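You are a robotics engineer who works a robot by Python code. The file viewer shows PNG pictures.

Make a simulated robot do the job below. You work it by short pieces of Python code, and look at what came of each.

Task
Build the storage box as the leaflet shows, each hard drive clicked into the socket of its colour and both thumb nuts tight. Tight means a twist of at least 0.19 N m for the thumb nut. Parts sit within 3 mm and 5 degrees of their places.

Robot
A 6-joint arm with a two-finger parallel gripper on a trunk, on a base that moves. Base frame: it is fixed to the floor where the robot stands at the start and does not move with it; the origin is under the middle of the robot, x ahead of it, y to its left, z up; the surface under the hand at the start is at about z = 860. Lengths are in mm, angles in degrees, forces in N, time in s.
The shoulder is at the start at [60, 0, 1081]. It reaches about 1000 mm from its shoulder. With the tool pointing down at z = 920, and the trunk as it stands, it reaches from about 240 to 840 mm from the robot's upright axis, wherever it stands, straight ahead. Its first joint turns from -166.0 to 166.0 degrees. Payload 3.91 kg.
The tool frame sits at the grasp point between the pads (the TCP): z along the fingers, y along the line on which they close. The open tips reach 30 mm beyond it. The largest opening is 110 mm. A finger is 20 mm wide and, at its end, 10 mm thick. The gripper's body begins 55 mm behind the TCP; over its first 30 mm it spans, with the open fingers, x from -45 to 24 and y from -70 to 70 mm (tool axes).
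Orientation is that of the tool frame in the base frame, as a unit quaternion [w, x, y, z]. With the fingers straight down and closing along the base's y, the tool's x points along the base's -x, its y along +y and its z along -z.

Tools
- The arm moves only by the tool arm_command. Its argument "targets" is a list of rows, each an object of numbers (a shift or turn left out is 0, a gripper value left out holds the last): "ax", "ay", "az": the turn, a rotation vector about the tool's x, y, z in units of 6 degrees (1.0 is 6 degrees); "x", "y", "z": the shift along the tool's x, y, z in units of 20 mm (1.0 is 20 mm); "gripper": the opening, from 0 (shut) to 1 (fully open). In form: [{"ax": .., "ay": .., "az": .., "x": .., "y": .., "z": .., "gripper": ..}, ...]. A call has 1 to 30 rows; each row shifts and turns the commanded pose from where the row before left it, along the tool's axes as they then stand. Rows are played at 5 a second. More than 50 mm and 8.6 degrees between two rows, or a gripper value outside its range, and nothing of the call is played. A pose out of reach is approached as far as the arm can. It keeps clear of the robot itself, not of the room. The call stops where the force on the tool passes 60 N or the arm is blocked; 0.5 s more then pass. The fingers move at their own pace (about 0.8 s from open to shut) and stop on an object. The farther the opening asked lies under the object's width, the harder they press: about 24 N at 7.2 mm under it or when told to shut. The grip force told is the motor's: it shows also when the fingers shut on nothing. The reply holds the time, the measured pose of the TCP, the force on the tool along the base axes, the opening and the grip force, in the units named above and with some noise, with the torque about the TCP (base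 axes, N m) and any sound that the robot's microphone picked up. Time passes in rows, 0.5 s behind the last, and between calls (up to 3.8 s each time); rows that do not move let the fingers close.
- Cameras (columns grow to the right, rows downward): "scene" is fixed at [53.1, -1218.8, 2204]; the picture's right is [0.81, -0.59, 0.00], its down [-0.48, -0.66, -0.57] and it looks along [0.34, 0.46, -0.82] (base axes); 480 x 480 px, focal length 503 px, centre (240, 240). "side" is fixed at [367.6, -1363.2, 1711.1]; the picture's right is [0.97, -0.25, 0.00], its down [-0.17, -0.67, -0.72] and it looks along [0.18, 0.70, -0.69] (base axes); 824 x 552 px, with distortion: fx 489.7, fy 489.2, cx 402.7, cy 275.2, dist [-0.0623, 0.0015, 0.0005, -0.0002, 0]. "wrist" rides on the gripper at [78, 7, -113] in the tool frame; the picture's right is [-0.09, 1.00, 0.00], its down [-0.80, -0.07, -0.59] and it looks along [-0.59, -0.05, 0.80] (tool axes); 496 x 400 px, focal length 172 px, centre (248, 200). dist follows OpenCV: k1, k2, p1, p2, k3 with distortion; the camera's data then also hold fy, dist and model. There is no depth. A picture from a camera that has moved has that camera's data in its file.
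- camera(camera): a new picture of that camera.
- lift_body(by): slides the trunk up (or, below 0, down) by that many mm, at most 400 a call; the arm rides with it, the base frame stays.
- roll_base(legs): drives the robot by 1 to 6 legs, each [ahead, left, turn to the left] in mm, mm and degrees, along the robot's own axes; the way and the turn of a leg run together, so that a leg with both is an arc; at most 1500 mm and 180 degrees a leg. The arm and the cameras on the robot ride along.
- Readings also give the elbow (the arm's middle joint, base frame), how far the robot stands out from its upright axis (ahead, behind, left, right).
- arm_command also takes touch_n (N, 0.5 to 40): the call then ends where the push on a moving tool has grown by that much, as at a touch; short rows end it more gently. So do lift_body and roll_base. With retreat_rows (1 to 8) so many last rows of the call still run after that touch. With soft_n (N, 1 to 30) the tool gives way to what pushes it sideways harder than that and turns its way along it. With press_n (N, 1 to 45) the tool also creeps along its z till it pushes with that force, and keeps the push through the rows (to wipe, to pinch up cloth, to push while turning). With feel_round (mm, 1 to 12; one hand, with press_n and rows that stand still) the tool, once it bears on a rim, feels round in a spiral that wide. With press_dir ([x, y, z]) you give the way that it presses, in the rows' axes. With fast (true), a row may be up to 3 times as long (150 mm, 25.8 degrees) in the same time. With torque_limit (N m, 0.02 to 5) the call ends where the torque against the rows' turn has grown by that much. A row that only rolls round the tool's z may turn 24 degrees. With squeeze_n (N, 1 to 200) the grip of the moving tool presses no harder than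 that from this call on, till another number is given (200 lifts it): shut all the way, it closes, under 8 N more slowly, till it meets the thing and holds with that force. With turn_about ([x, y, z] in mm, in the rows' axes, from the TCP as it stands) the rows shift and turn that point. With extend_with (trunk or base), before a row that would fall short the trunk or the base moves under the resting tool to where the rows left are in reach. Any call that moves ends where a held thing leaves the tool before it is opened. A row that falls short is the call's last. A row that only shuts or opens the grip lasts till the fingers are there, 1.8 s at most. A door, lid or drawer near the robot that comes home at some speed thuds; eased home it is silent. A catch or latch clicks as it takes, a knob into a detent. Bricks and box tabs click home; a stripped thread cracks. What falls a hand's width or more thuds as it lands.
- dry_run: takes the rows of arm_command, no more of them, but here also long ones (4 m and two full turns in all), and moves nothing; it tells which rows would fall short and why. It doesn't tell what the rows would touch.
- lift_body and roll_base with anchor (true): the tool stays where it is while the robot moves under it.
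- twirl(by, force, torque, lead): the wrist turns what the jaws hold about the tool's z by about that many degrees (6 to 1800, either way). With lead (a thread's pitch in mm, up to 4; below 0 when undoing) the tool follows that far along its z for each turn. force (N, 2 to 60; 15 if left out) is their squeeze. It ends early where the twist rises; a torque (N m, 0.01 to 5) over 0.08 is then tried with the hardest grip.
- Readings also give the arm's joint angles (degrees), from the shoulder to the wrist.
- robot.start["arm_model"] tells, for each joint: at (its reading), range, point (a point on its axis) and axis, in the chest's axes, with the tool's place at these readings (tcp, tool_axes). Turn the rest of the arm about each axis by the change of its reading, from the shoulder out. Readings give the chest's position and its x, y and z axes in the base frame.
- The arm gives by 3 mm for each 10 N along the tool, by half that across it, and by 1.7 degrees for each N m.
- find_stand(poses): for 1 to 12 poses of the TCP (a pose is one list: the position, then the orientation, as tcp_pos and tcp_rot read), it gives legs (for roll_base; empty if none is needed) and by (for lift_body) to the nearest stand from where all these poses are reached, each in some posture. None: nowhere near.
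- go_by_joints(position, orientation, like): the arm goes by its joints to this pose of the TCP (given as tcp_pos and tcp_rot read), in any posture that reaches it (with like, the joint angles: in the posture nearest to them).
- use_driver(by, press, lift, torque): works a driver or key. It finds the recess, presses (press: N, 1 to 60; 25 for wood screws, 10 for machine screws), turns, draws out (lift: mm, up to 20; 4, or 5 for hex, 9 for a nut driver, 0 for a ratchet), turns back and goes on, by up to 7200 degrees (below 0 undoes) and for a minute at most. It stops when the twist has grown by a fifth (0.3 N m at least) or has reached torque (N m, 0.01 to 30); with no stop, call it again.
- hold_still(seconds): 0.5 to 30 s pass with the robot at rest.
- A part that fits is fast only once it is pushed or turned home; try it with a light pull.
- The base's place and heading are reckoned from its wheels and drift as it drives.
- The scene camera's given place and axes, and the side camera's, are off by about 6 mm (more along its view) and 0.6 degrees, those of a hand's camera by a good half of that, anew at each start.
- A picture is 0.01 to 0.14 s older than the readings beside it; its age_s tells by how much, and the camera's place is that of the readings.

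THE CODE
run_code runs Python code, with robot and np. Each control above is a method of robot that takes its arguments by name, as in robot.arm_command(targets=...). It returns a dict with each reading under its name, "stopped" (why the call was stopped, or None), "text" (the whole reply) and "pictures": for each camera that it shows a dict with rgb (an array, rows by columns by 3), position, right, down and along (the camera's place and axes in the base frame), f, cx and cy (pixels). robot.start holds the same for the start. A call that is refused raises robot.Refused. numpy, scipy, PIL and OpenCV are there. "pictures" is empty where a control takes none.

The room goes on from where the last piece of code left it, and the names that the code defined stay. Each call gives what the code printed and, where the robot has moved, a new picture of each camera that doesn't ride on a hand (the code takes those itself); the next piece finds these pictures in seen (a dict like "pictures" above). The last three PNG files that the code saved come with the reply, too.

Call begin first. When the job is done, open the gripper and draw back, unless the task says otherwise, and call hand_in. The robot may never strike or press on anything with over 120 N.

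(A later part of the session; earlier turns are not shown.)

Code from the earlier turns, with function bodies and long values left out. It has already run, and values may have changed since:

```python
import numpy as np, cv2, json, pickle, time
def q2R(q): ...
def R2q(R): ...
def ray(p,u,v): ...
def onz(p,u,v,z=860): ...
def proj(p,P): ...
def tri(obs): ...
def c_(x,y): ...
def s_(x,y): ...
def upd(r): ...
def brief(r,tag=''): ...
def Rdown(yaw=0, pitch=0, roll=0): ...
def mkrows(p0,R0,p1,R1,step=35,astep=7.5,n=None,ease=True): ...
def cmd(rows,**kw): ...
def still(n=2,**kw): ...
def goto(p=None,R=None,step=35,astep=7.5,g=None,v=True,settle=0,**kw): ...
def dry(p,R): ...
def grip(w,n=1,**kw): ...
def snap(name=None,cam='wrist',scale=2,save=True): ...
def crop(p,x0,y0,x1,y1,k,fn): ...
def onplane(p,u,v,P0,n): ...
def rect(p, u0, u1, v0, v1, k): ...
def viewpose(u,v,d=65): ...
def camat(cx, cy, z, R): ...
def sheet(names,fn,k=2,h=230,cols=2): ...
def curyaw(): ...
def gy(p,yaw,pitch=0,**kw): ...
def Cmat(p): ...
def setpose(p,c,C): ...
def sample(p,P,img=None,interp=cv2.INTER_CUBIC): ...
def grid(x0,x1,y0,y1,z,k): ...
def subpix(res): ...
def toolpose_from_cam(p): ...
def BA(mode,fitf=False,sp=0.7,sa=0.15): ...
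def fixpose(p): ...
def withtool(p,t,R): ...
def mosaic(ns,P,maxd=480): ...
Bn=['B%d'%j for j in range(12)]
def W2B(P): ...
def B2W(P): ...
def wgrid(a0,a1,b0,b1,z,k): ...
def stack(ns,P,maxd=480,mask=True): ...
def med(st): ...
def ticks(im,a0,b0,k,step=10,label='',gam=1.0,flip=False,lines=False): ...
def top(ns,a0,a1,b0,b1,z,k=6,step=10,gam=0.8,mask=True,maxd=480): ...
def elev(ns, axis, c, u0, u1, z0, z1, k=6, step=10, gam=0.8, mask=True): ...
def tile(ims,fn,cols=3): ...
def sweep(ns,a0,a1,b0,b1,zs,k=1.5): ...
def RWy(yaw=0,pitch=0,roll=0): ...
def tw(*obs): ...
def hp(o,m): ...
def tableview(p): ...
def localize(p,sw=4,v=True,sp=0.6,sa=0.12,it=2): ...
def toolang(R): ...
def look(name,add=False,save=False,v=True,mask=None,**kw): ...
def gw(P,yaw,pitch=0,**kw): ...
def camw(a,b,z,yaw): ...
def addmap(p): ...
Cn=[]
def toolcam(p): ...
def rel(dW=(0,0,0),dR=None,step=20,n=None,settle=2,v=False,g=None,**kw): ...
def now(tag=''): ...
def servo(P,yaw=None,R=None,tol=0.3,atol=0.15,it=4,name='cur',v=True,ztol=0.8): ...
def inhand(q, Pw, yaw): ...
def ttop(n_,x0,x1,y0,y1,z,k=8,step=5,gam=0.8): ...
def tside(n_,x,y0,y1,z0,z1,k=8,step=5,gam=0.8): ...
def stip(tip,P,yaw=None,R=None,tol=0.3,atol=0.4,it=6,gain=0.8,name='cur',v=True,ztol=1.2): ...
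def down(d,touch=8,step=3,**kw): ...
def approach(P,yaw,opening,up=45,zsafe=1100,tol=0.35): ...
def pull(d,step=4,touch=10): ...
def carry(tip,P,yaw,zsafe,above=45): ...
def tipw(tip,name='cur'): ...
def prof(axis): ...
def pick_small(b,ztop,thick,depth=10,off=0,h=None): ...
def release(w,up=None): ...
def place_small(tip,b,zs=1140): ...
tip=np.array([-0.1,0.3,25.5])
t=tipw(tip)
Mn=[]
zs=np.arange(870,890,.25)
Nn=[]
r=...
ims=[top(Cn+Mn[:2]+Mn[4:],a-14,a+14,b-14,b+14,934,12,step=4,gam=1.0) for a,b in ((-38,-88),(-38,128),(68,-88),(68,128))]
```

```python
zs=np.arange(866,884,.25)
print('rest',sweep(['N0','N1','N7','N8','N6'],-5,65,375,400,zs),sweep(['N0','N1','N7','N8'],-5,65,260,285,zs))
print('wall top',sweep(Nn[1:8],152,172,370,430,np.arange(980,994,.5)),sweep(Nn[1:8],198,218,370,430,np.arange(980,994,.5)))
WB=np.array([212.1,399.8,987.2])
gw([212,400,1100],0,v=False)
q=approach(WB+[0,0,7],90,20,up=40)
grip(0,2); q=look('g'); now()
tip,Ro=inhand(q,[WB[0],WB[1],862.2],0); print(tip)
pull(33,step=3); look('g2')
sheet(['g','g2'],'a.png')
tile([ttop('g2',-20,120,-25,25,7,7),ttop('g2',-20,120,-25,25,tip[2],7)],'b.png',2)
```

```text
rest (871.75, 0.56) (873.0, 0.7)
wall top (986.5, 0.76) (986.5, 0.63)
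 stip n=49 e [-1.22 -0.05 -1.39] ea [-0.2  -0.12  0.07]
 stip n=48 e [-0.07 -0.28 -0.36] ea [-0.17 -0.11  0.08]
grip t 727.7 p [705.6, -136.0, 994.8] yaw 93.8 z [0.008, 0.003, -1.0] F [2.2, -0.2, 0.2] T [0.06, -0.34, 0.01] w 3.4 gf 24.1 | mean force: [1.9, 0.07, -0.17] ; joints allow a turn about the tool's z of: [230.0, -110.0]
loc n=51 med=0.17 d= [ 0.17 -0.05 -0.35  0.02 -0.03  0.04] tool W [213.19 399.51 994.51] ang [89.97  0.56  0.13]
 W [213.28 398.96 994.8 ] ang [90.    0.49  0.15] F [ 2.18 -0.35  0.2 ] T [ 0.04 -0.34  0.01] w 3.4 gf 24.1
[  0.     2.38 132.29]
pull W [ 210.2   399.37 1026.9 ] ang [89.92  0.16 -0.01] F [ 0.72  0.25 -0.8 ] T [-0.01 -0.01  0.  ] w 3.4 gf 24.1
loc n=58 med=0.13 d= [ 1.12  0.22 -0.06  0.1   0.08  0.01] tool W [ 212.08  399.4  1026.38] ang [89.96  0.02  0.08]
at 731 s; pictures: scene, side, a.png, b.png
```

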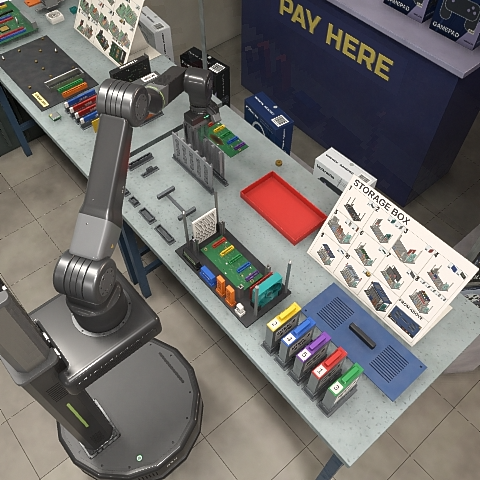

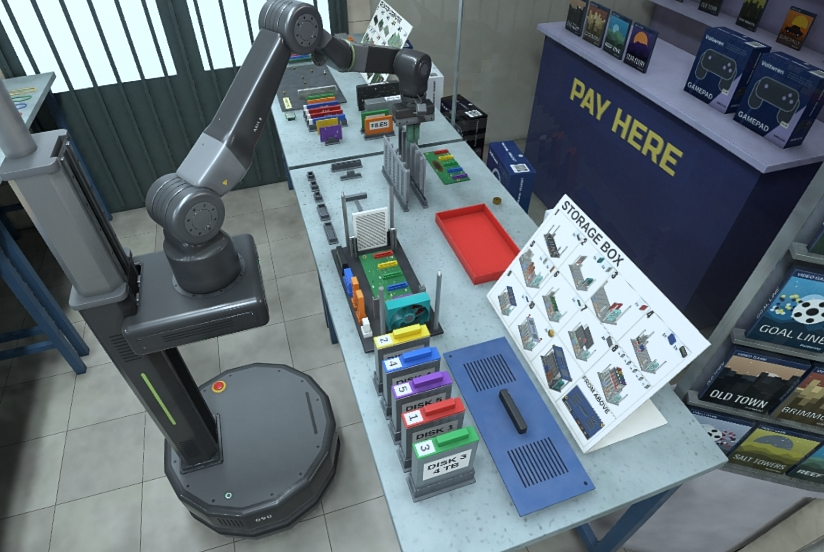

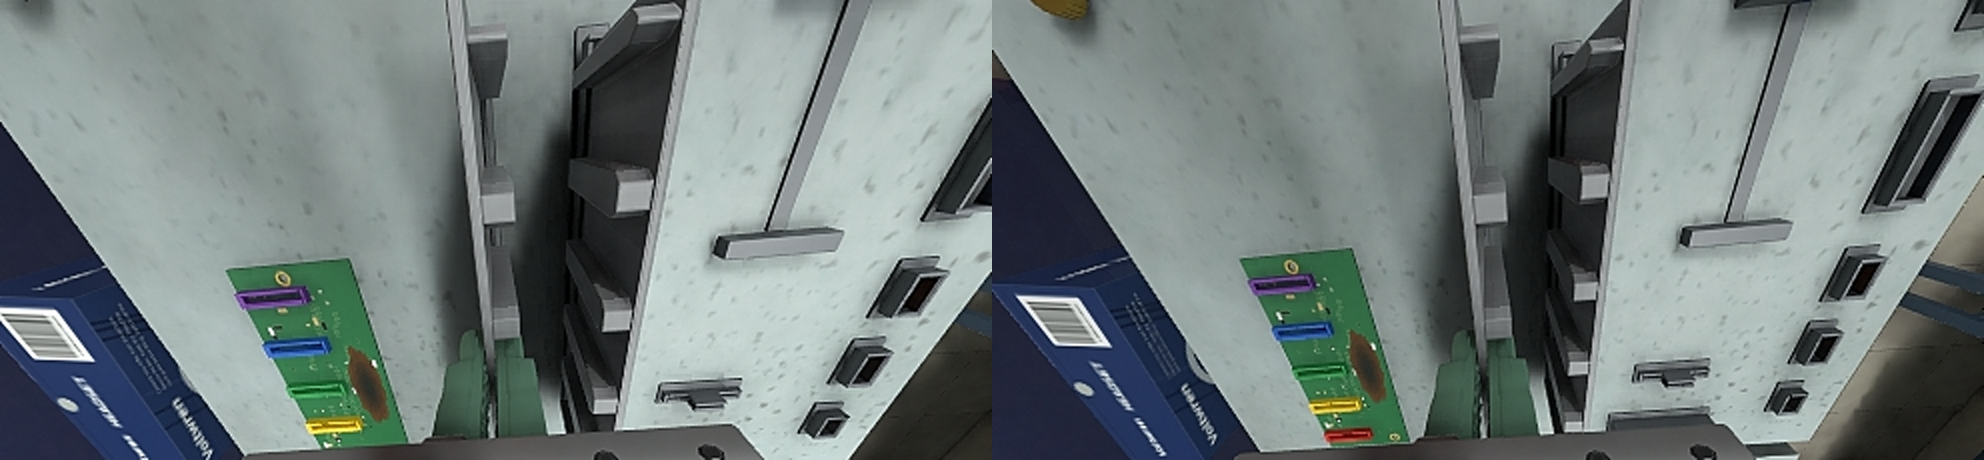

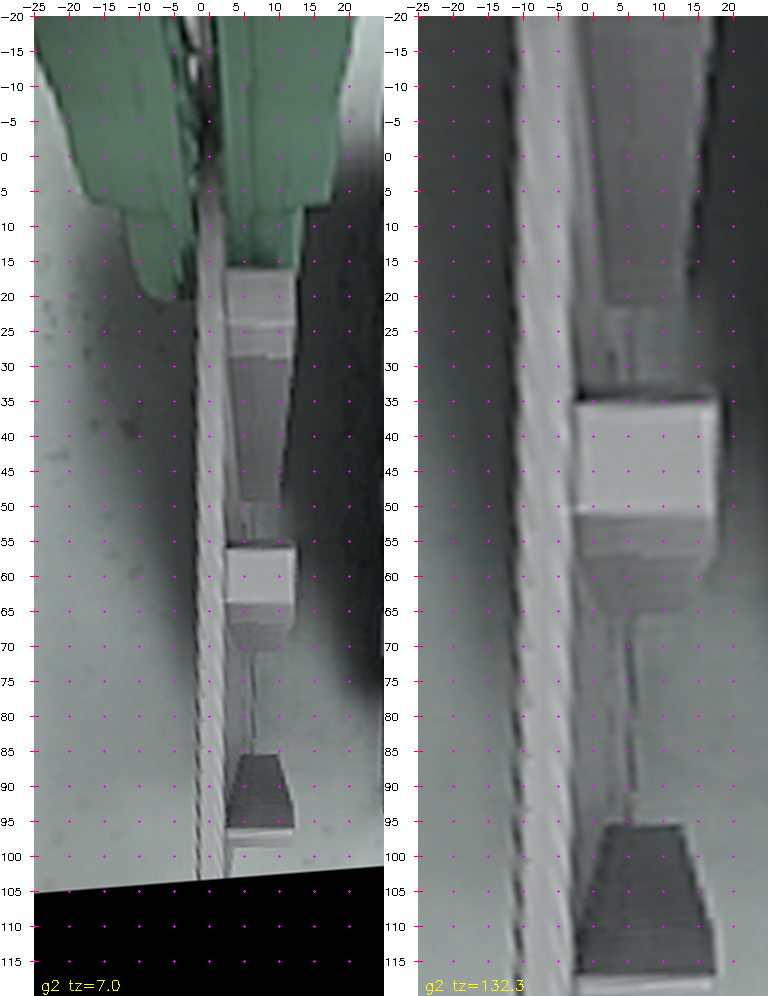

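```python
rel([0,0,175],step=30)
gw([140,20,1200],90,settle=2); look('g3')
tile([ttop('g3',-20,120,-25,25,7,7),ttop('g3',-20,120,-25,25,132.3,7),ttop('g3',60,100,-15,25,132.3,20,2)],'b.png',3)
```

```text
t 736.8 p [658.2, -520.6, 1199.6] yaw 93.7 z [0.001, 0.001, -1.0] F [0.1, 0.2, -1.4] T [0.01, -0.04, 0.03] w 3.4 gf 24.2 | mean force: [0.11, -0.04, -1.46] ; joints allow a turn about the tool's z of: [260.0, -80.0]
loc n=32 med=0.13 d= [ 0.19 -0.13 -0.16 -0.02  0.03  0.04] tool W [ 141.5    18.39 1199.04] ang [89.95  0.03  0.05]
at 737 s; pictures: scene, side
```

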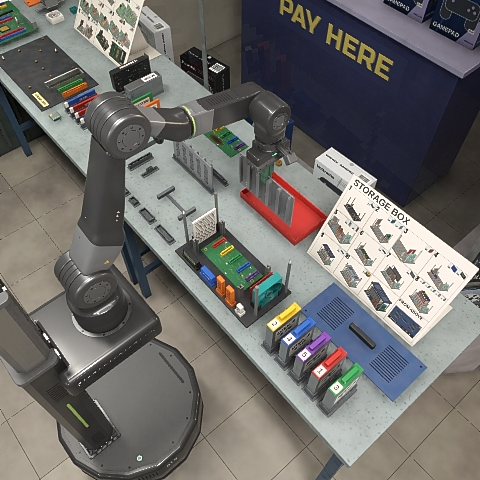

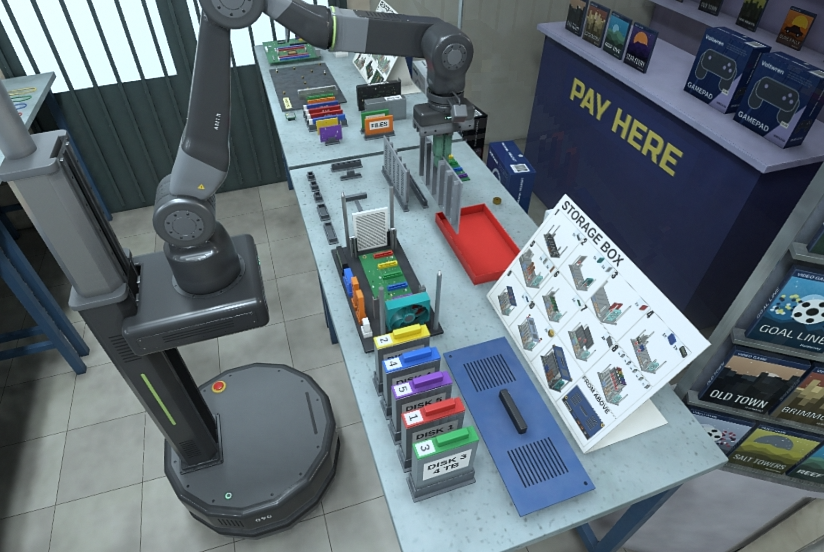

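View /workdir/runs/start0/b.png

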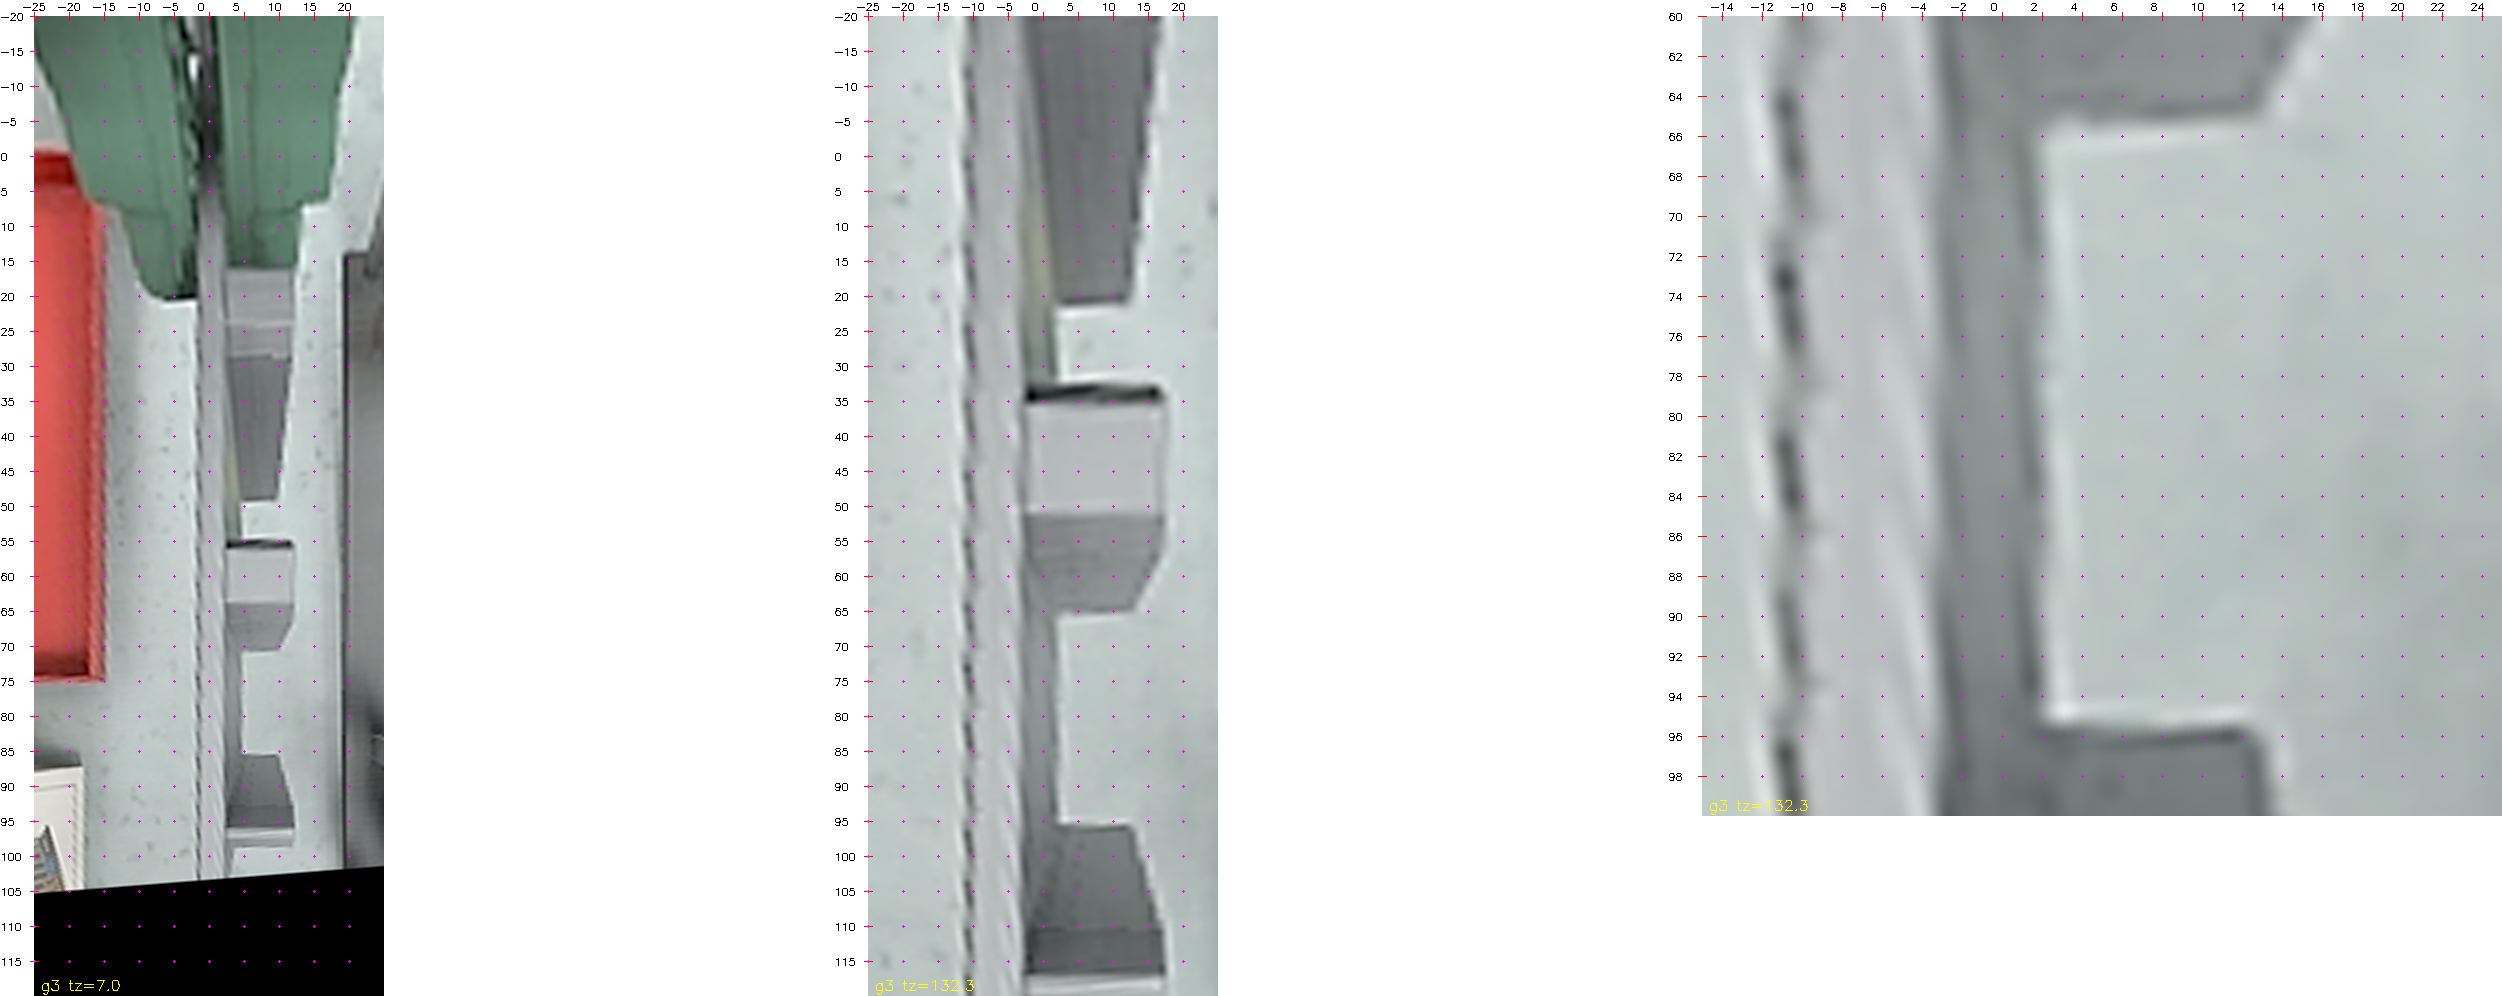

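```python
tip=np.array([0,0.15,132.3])
q=carry(tip,[68.5,19.75,939],90,1200)
print(toolang(q['Rt']))
sheet(['cur'],'a.png',3,cols=1)
r=down(16,touch=5,step=1.2); t=tipw(tip)
```

```text
stip n=87 e [-1.43 -1.09  0.12] ea [-0.06 -0.02  0.05]
 stip n=88 e [ 0.24 -0.49  0.3 ] ea [-0.09 -0.01  0.02]
 stip n=90 e [ 0.23 -0.56  0.32] ea [-0.08 -0.    0.04]
 stip n=87 e [-0.33  0.53  0.24] ea [-0.11 -0.05  0.02]
 stip n=88 e [-0.35  0.49  0.28] ea [-0.1  -0.05  0.03]
 stip n=88 e [ 0.08 -0.71  0.46] ea [-0.08 -0.03  0.06]
 stip n=90 e [-0.06  0.19  0.28] ea [-0.09 -0.    0.03]
[89.97 -0.    0.09]
down W [  67.4    18.81 1055.6 ] ang [90.    0.25  0.07] F [-0.11 -0.09 -1.2 ] T [-0.02 -0.09  0.  ] w 3.4 gf 24.1
tip [ 68.02  19.6  923.7 ] ang [89.99  0.12  0.06] n 84
at 753 s; pictures: scene, side, a.png
```

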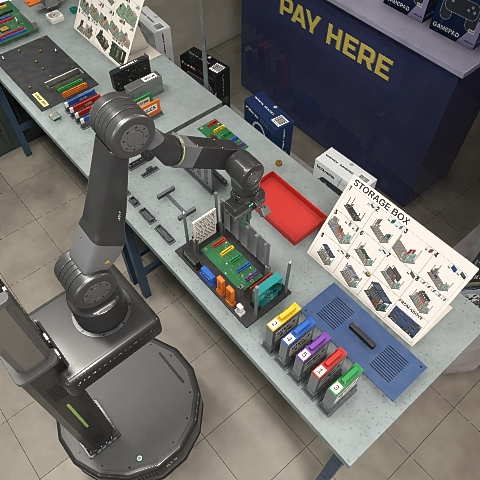

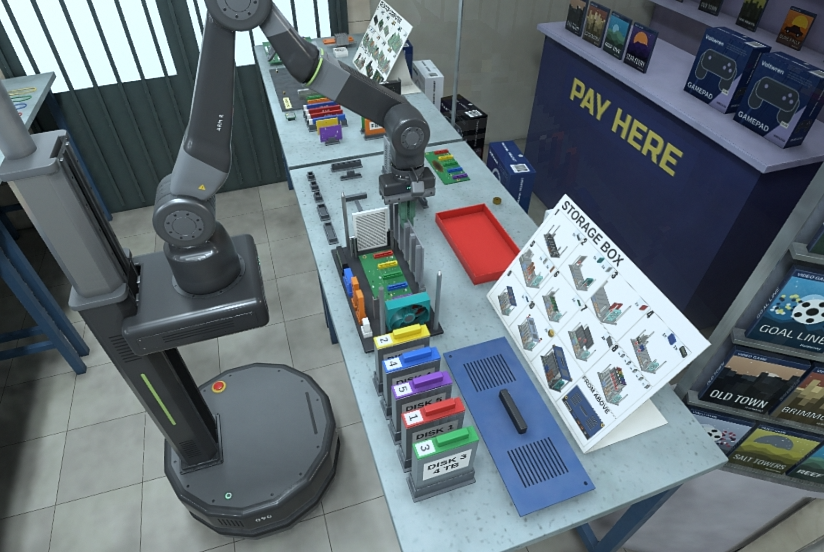

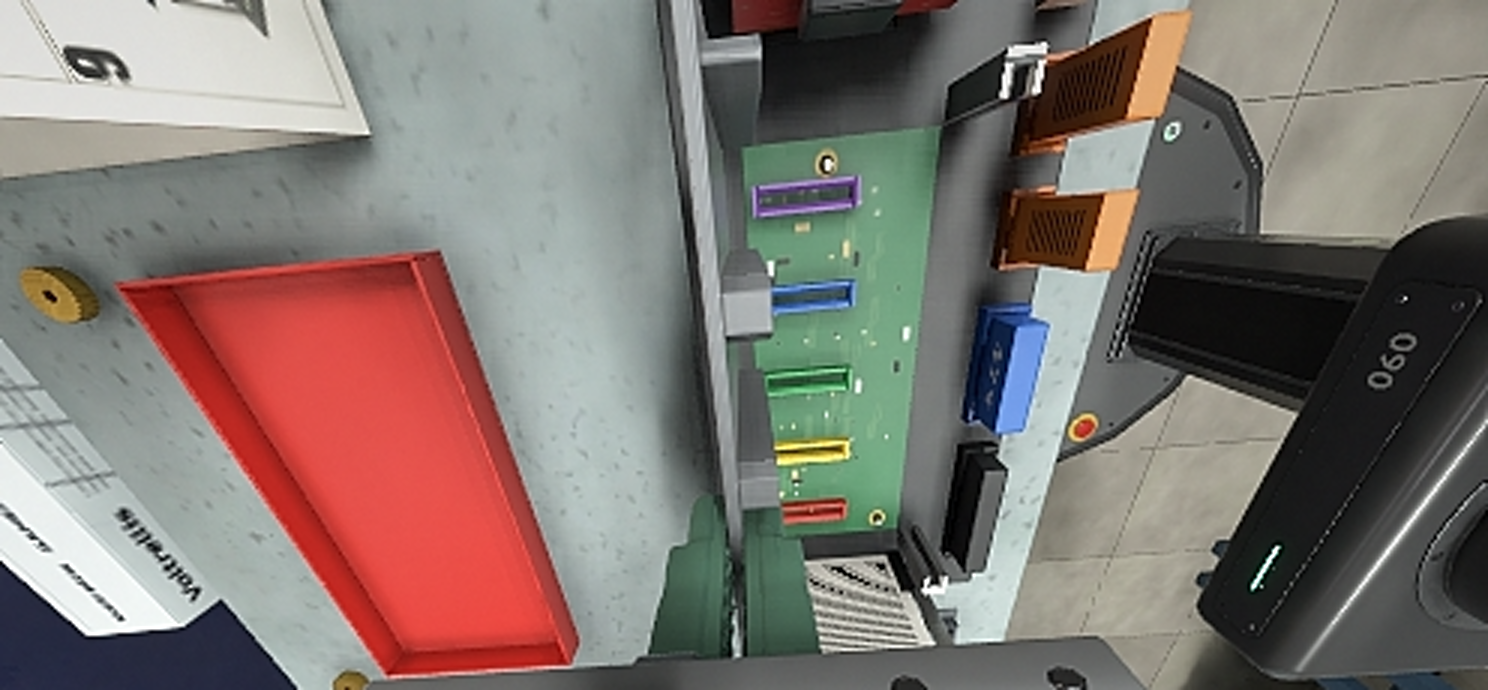

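```python
r=down(58,touch=7,step=2.5); t=tipw(tip)
r=still(12,press_n=14,soft_n=2); brief(r); t=tipw(tip)
sheet(['cur'],'a.png',3,cols=1)
```

```text
t 758.0 p [586.5, -524.7, 1003.0] yaw 93.8 z [0.001, 0.001, -1.0] F [-0.2, 1.1, -0.7] T [-0.02, 0.02, -0.01] w 3.4 gf 23.6 | joints allow a turn about the tool's z of: [260.0, -80.0] ; stopped in row 25: the force on the tool changed by as much as was asked; the commanded pose now lies on the row's line, as far along as the tool got
down W [  68.62   19.03 1003.  ] ang [90.    0.08  0.08] F [-0.13  1.11 -0.7 ] T [-0.02  0.02 -0.01] w 3.4 gf 23.6
tip [ 68.32  19.04 870.15] ang [90.03 -0.08  0.08] n 55
 t 760.6 p [586.6, -524.5, 1002.9] yaw 93.6 z [0.006, -0.008, -1.0] F [-0.8, 1.8, 12.0] T [0.32, 0.16, 0.07] w 3.4 gf 24.2 | mean force: [-1.05, 0.54, 11.25] ; joints allow a turn about the tool's z of: [260.0, -80.0]
tip [ 68.98  18.18 870.08] ang [89.8   0.14 -0.43] n 56
at 761 s; pictures: scene, side, a.png
```

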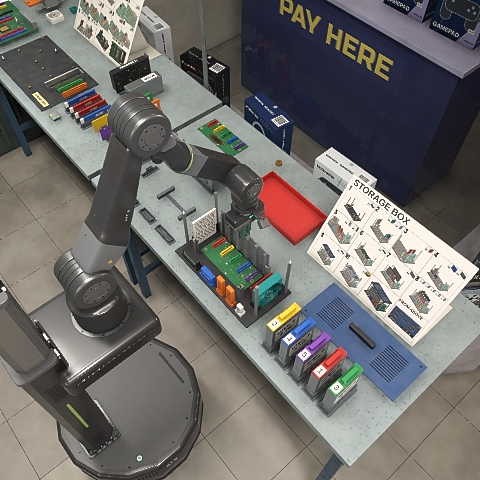

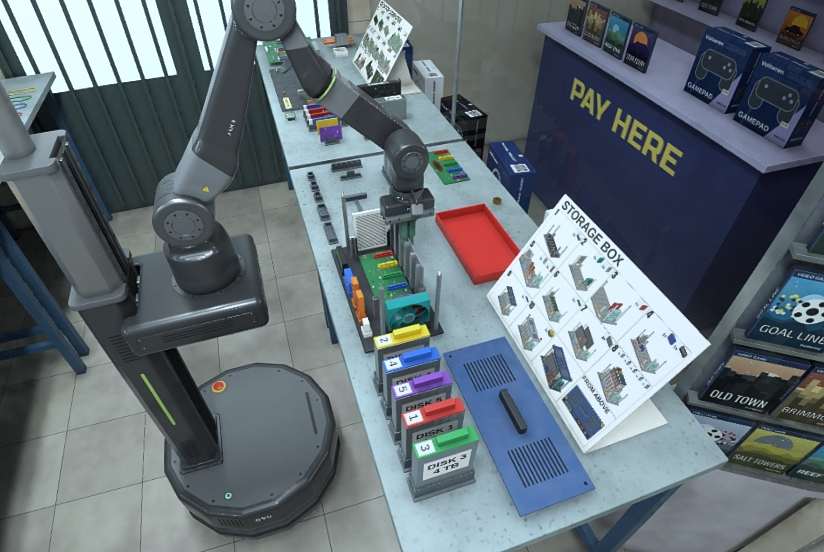

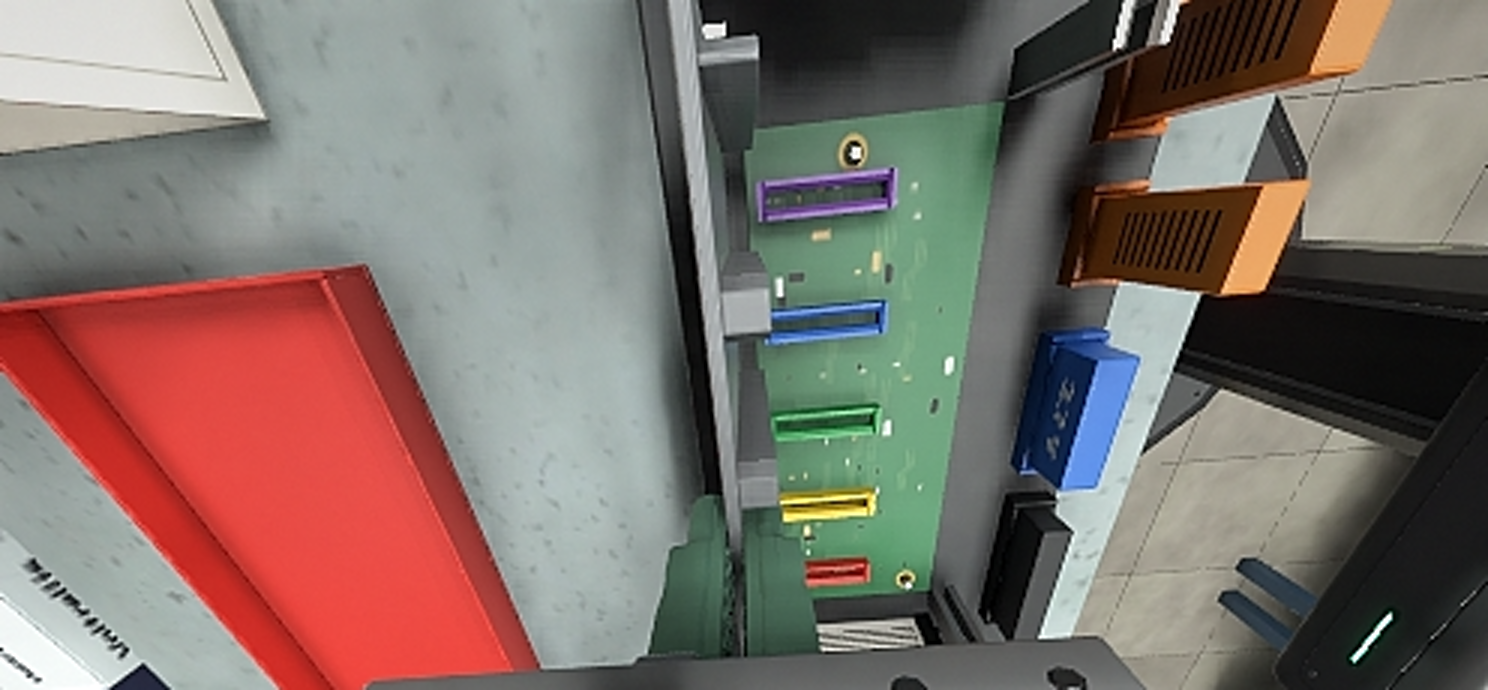

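```python
release(14)
WF=np.array([158.0,399.8,987.2])
q=approach(WF+[0,0,7],90,20,up=40)
grip(0,2); q=look('g'); now()
tip,Ro=inhand(q,[WF[0],WF[1],862.2],0); print(tip)
pull(33,step=3); look('g2')
rel([0,0,175],step=30)
gw([140,20,1200],90,settle=2); look('g3')
tile([ttop('g3',-20,120,-25,25,7,7),ttop('g3',-20,120,-25,25,tip[2],7),ttop('g3',55,105,-15,10,tip[2],16,2)],'b.png',3)
```

```text
grip t 763.0 p [586.8, -525.4, 1001.1] yaw 93.6 z [0.006, -0.022, -1.0] F [0.1, 0.2, -1.3] T [0.04, 0.0, -0.02] w 13.4 gf 0.0 | mean force: [0.29, 0.1, 0.34] ; joints allow a turn about the tool's z of: [260.0, -80.0]
 stip n=62 e [ 0.7  -0.14 -1.37] ea [ 0.23  0.08 -0.19]
 stip n=60 e [ 0.21 -1.4  -0.62] ea [ 0.2   0.11 -0.2 ]
 stip n=62 e [ 0.25  0.87 -0.48] ea [ 0.2   0.09 -0.18]
 stip n=62 e [ 0.35  0.04 -1.02] ea [ 0.2  0.1 -0.2]
grip t 779.9 p [648.4, -138.7, 995.0] yaw 94.0 z [-0.004, -0.002, -1.0] F [-2.5, 1.2, 0.0] T [0.02, 0.29, -0.04] w 3.6 gf 24.3 | mean force: [-1.83, 0.74, 0.38] ; joints allow a turn about the tool's z of: [220.0, -110.0]
loc n=66 med=0.17 d= [ 0.19 -0.52  0.43  0.03  0.01  0.02] tool W [156.92 399.61 995.1 ] ang [90.13 -0.29  0.05]
 W [156.03 400.07 995.  ] ang [90.16 -0.25 -0.07] F [-2.41  1.36  0.  ] T [ 0.04  0.29 -0.04] w 3.6 gf 24.3
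[ -0.06  -1.76 132.9 ]
pull W [ 157.33  398.58 1027.  ] ang [90.16  0.25  0.07] F [ 0.4  -0.03 -1.7 ] T [ 0.01  0.01 -0.02] w 3.6 gf 24.0
loc n=69 med=0.13 d= [ 0.09  0.65  0.18  0.04 -0.01 -0.  ] tool W [ 157.69  399.77 1026.97] ang [90.2   0.23  0.01]
 t 788.7 p [658.3, -518.6, 1199.5] yaw 94.0 z [-0.001, -0.001, -1.0] F [-0.4, -0.4, -1.5] T [-0.01, -0.01, 0.0] w 3.6 gf 23.7 | mean force: [-0.1, 0.27, -1.45] ; joints allow a turn about the tool's z of: [260.0, -80.0]
loc n=24 med=0.18 d= [ 0.46 -0.21 -0.04 -0.05 -0.02  0.03] tool W [ 141.53   20.44 1199.93] ang [90.24 -0.1  -0.14]
at 789 s; pictures: scene, side, b.png
```

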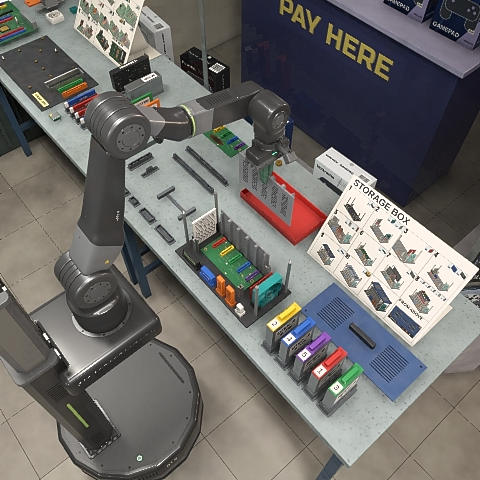

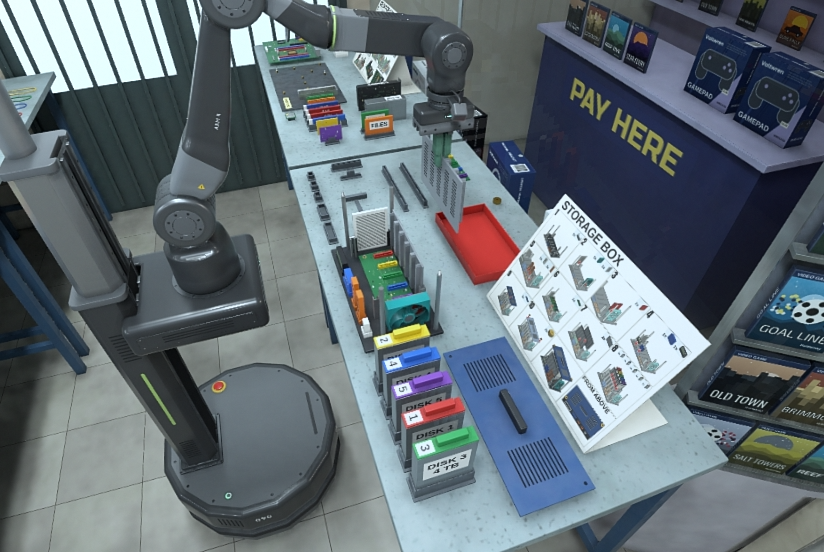

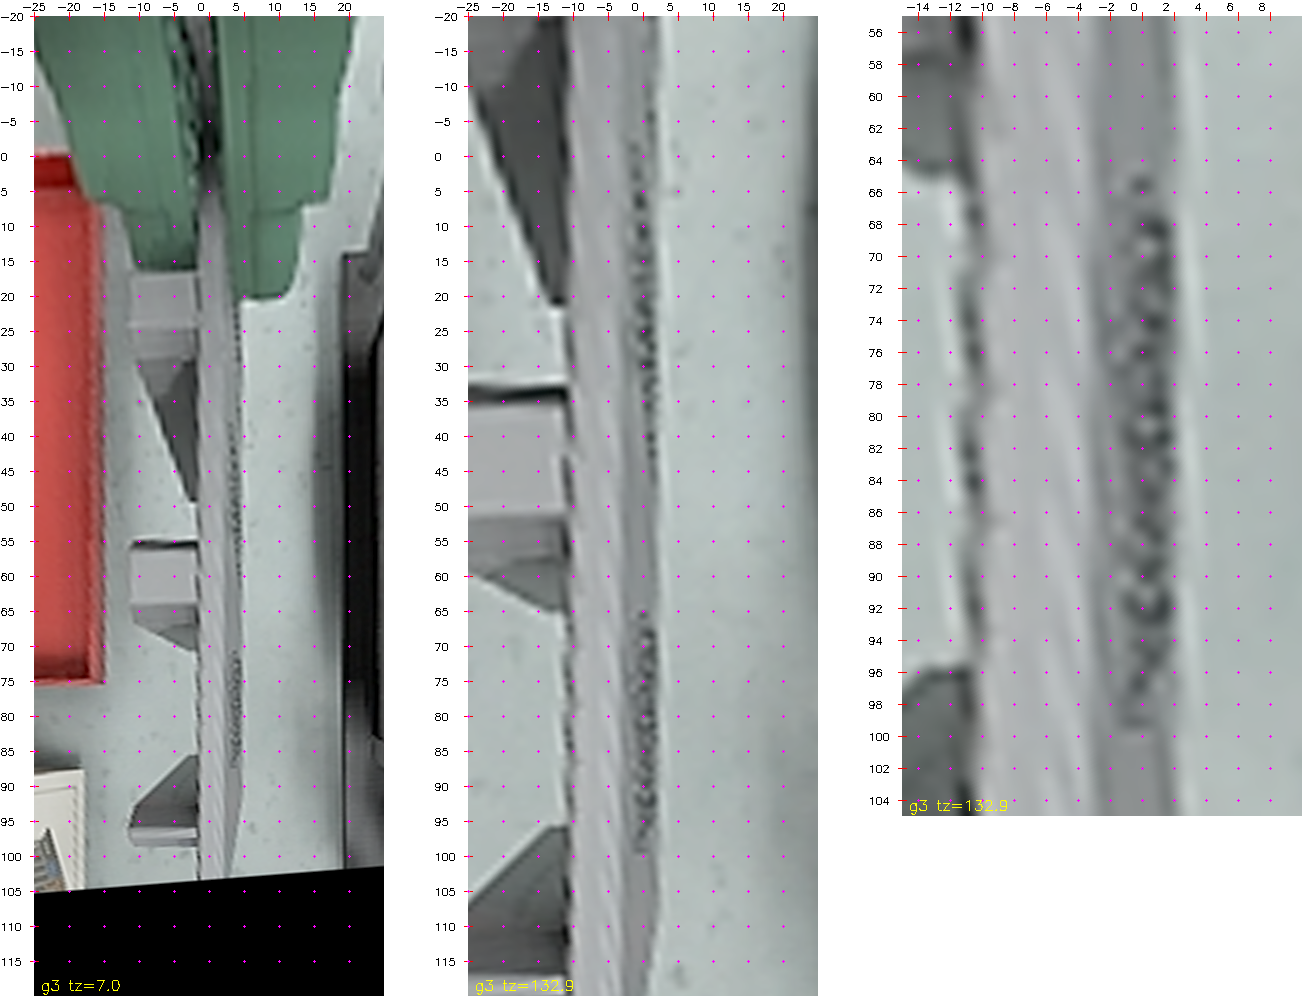

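```python
tip=np.array([0,0.35,132.9])
q=carry(tip,[-38.5,19.75,939],90,1200)
print(toolang(q['Rt']))
r=down(16,touch=5,step=1.2); t=tipw(tip)
if not r['stopped']:
    r=down(58,touch=7,step=2.5); t=tipw(tip)
    r=still(10,press_n=12); brief(r); t=tipw(tip)
sheet(['cur'],'a.png',3,cols=1)
```

```text
stip n=49 e [-0.14  1.13  0.42] ea [ 0.14 -0.01  0.26]
 stip n=49 e [-0.03 -0.73  0.24] ea [ 0.08 -0.01  0.23]
 stip n=49 e [0.09 0.28 0.07] ea [0.13 0.02 0.26]
[89.74  0.02 -0.13]
down W [ -38.05   20.02 1056.3 ] ang [89.75 -0.01 -0.16] F [-0.86  0.66 -1.3 ] T [ 0.03 -0.03  0.04] w 3.6 gf 24.2
tip [-38.67  19.81 923.13] ang [89.79  0.02 -0.1 ] n 41
 t 809.6 p [478.0, -530.9, 1002.9] yaw 93.6 z [-0.001, -0.004, -1.0] F [0.8, -0.1, -1.6] T [0.03, 0.04, 0.01] w 3.6 gf 24.2 | joints allow a turn about the tool's z of: [260.0, -80.0] ; stopped in row 25: the force on the tool changed by as much as was asked; the commanded pose now lies on the row's line, as far along as the tool got
down W [ -40.06   20.06 1002.9 ] ang [89.75 -0.09 -0.24] F [ 0.79 -0.15 -1.6 ] T [0.03 0.04 0.01] w 3.6 gf 24.2
tip [-39.1   20.16 869.88] ang [89.82  0.03 -0.14] n 9
 t 811.9 p [478.2, -531.4, 1002.8] yaw 93.6 z [0.0, -0.003, -1.0] F [0.5, -1.3, 12.6] T [0.03, 0.03, 0.03] w 3.6 gf 23.8 | mean force: [-0.05, -1.37, 9.75] ; joints allow a turn about the tool's z of: [260.0, -80.0]
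tip [-38.78  19.67 869.85] ang [89.8   0.11 -0.13] n 9
at 812 s; pictures: scene, side, a.png
```

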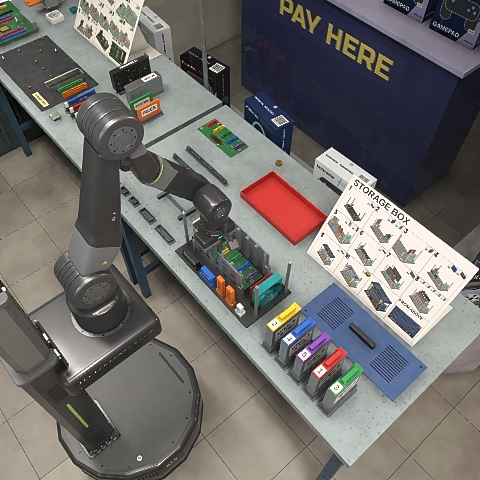

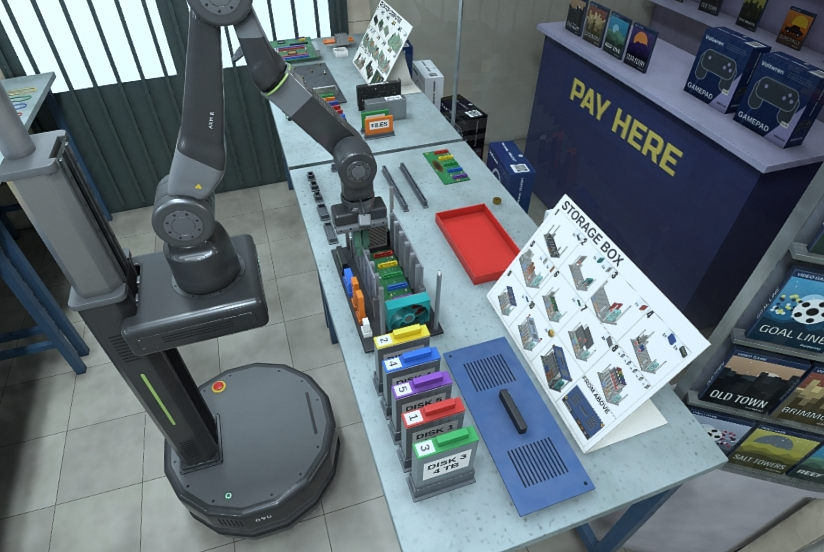

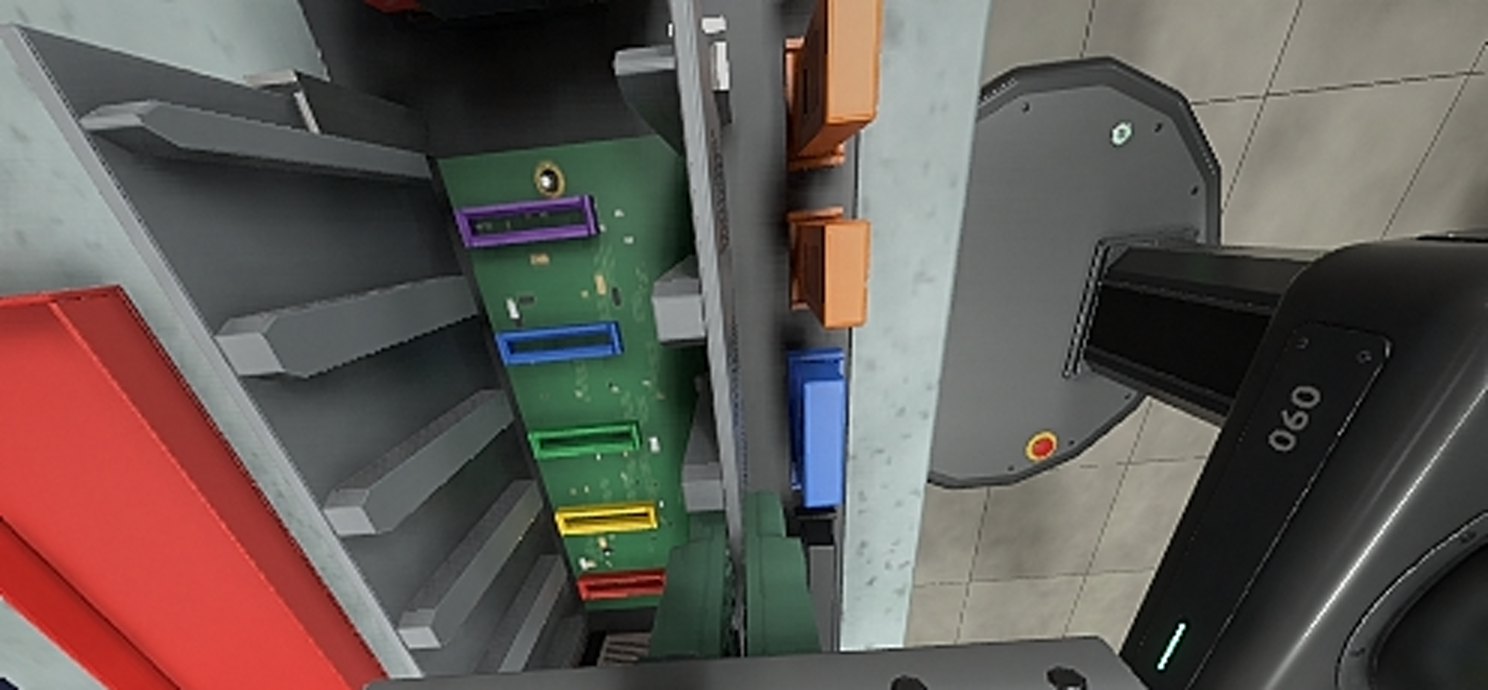

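```python
release(14)
Qn=[]
for i,(P,yaw) in enumerate([([22,90,1090],90),([22,140,1090],90),([22,40,1090],90),([90,20,1090],0),([90,-60,1090],0),([90,90,1090],0)]):
    r=gw(P,yaw,settle=2,v=False,step=25,g=50); look('Q%d'%i); Qn.append('Q%d'%i)
tile([top(Qn,-50,80,-100,140,995,7)],'c.png',1)
Dn=[]
for i,(P,yaw) in enumerate([([40,-200,1100],0),([40,-290,1090],0),([40,-380,1090],0),([40,-470,1090],0),([-30,-420,1090],0),([-30,-300,1090],0),([150,-330,1110],0),([150,-450,1110],0),([150,-560,1110],0),([40,-560,1090],0),([-35,-480,1090],-90),([-35,-360,1090],-90)]):
    r=gw(P,yaw,settle=2,v=False,step=25); look('D%d'%i,add=True); Dn.append('D%d'%i)
sheet([Dn[j] for j in (1,3,4,6,8,10)],'a.png')
```

```text
grip t 814.1 p [479.7, -531.6, 1002.5] yaw 93.6 z [-0.001, -0.004, -1.0] F [0.1, -0.1, 0.0] T [-0.04, 0.01, 0.02] w 13.4 gf 0.0 | mean force: [-0.42, -0.29, 0.22] ; joints allow a turn about the tool's z of: [260.0, -80.0]
loc n=72 med=0.10 d= [ 0.12  0.78 -0.62  0.02  0.09 -0.01] tool W [  22.39   90.04 1088.88] ang [89.85  0.11  0.16]
loc n=79 med=0.09 d= [-0.32  0.47  0.1   0.04  0.08 -0.04] tool W [  23.23  144.15 1089.19] ang [89.86  0.15  0.1 ]
loc n=73 med=0.08 d= [ 0.24  0.33  0.08  0.    0.07 -0.06] tool W [  22.33   37.96 1091.19] ang [90.3  -0.34  0.01]
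loc n=76 med=0.06 d= [-0.16  0.11 -0.39  0.01  0.01  0.08] tool W [  88.77   21.35 1090.7 ] ang [-0.06 -0.11  0.25]
loc n=78 med=0.08 d= [ 0.13 -0.11  0.23  0.03 -0.07 -0.04] tool W [  89.35  -60.65 1089.19] ang [0.01 0.18 0.12]
loc n=88 med=0.07 d= [ 0.31  0.14  0.39 -0.02 -0.03  0.06] tool W [  91.47   90.29 1089.82] ang [ 0.05  0.16 -0.07]
loc n=39 med=0.10 d= [-0.28 -0.44 -0.15  0.03 -0.02 -0.04] tool W [  41.13 -198.95 1101.35] ang [ 0.02 -0.22 -0.18]
loc n=38 med=0.13 d= [-0.35 -0.27 -0.23  0.05  0.03  0.02] tool W [  41.48 -290.54 1089.2 ] ang [ 0.   -0.15  0.4 ]
loc n=32 med=0.09 d= [ 0.18 -0.21  0.29  0.07 -0.05  0.02] tool W [  38.9  -381.79 1089.72] ang [-0.01 -0.13 -0.05]
loc n=49 med=0.16 d= [-0.04  0.04 -0.54  0.    0.02 -0.04] tool W [  40.38 -467.67 1087.9 ] ang [-0.02  0.52  0.11]
loc n=39 med=0.14 d= [ 0.82  0.26 -0.92  0.02  0.02  0.02] tool W [ -29.55 -421.46 1089.13] ang [ 0.08 -0.24  0.09]
loc n=21 med=0.15 d= [ 0.05 -0.32  0.72  0.    0.04  0.03] tool W [ -26.01 -296.7  1090.6 ] ang [ 0.08  0.04 -0.34]
loc n=78 med=0.07 d= [-0.34 -0.21 -0.67  0.04  0.01 -0.07] tool W [ 148.   -333.66 1109.48] ang [-0.05 -0.04  0.35]
loc n=48 med=0.08 d= [ 0.07 -0.68 -0.09 -0.07 -0.06  0.02] tool W [ 149.26 -447.64 1111.12] ang [-0.06 -0.05 -0.22]
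loc n=56 med=0.07 d= [-0.27 -0.41 -0.54  0.   -0.02 -0.04] tool W [ 149.71 -452.36 1109.93] ang [-0.06 -0.08 -0.2 ]
loc n=67 med=0.11 d= [-0.17  0.66 -0.92 -0.01  0.01 -0.02] tool W [  89.15 -509.32 1097.55] ang [ 0.01 -0.11 -0.15]
loc n=21 med=0.09 d= [ 0.11  0.2   0.11  0.   -0.01 -0.03] tool W [ -35.71 -478.61 1089.98] ang [-90.11   0.4   -0.45]
localize: only 1
at 856 s; pictures: scene, side, c.png, a.png
```

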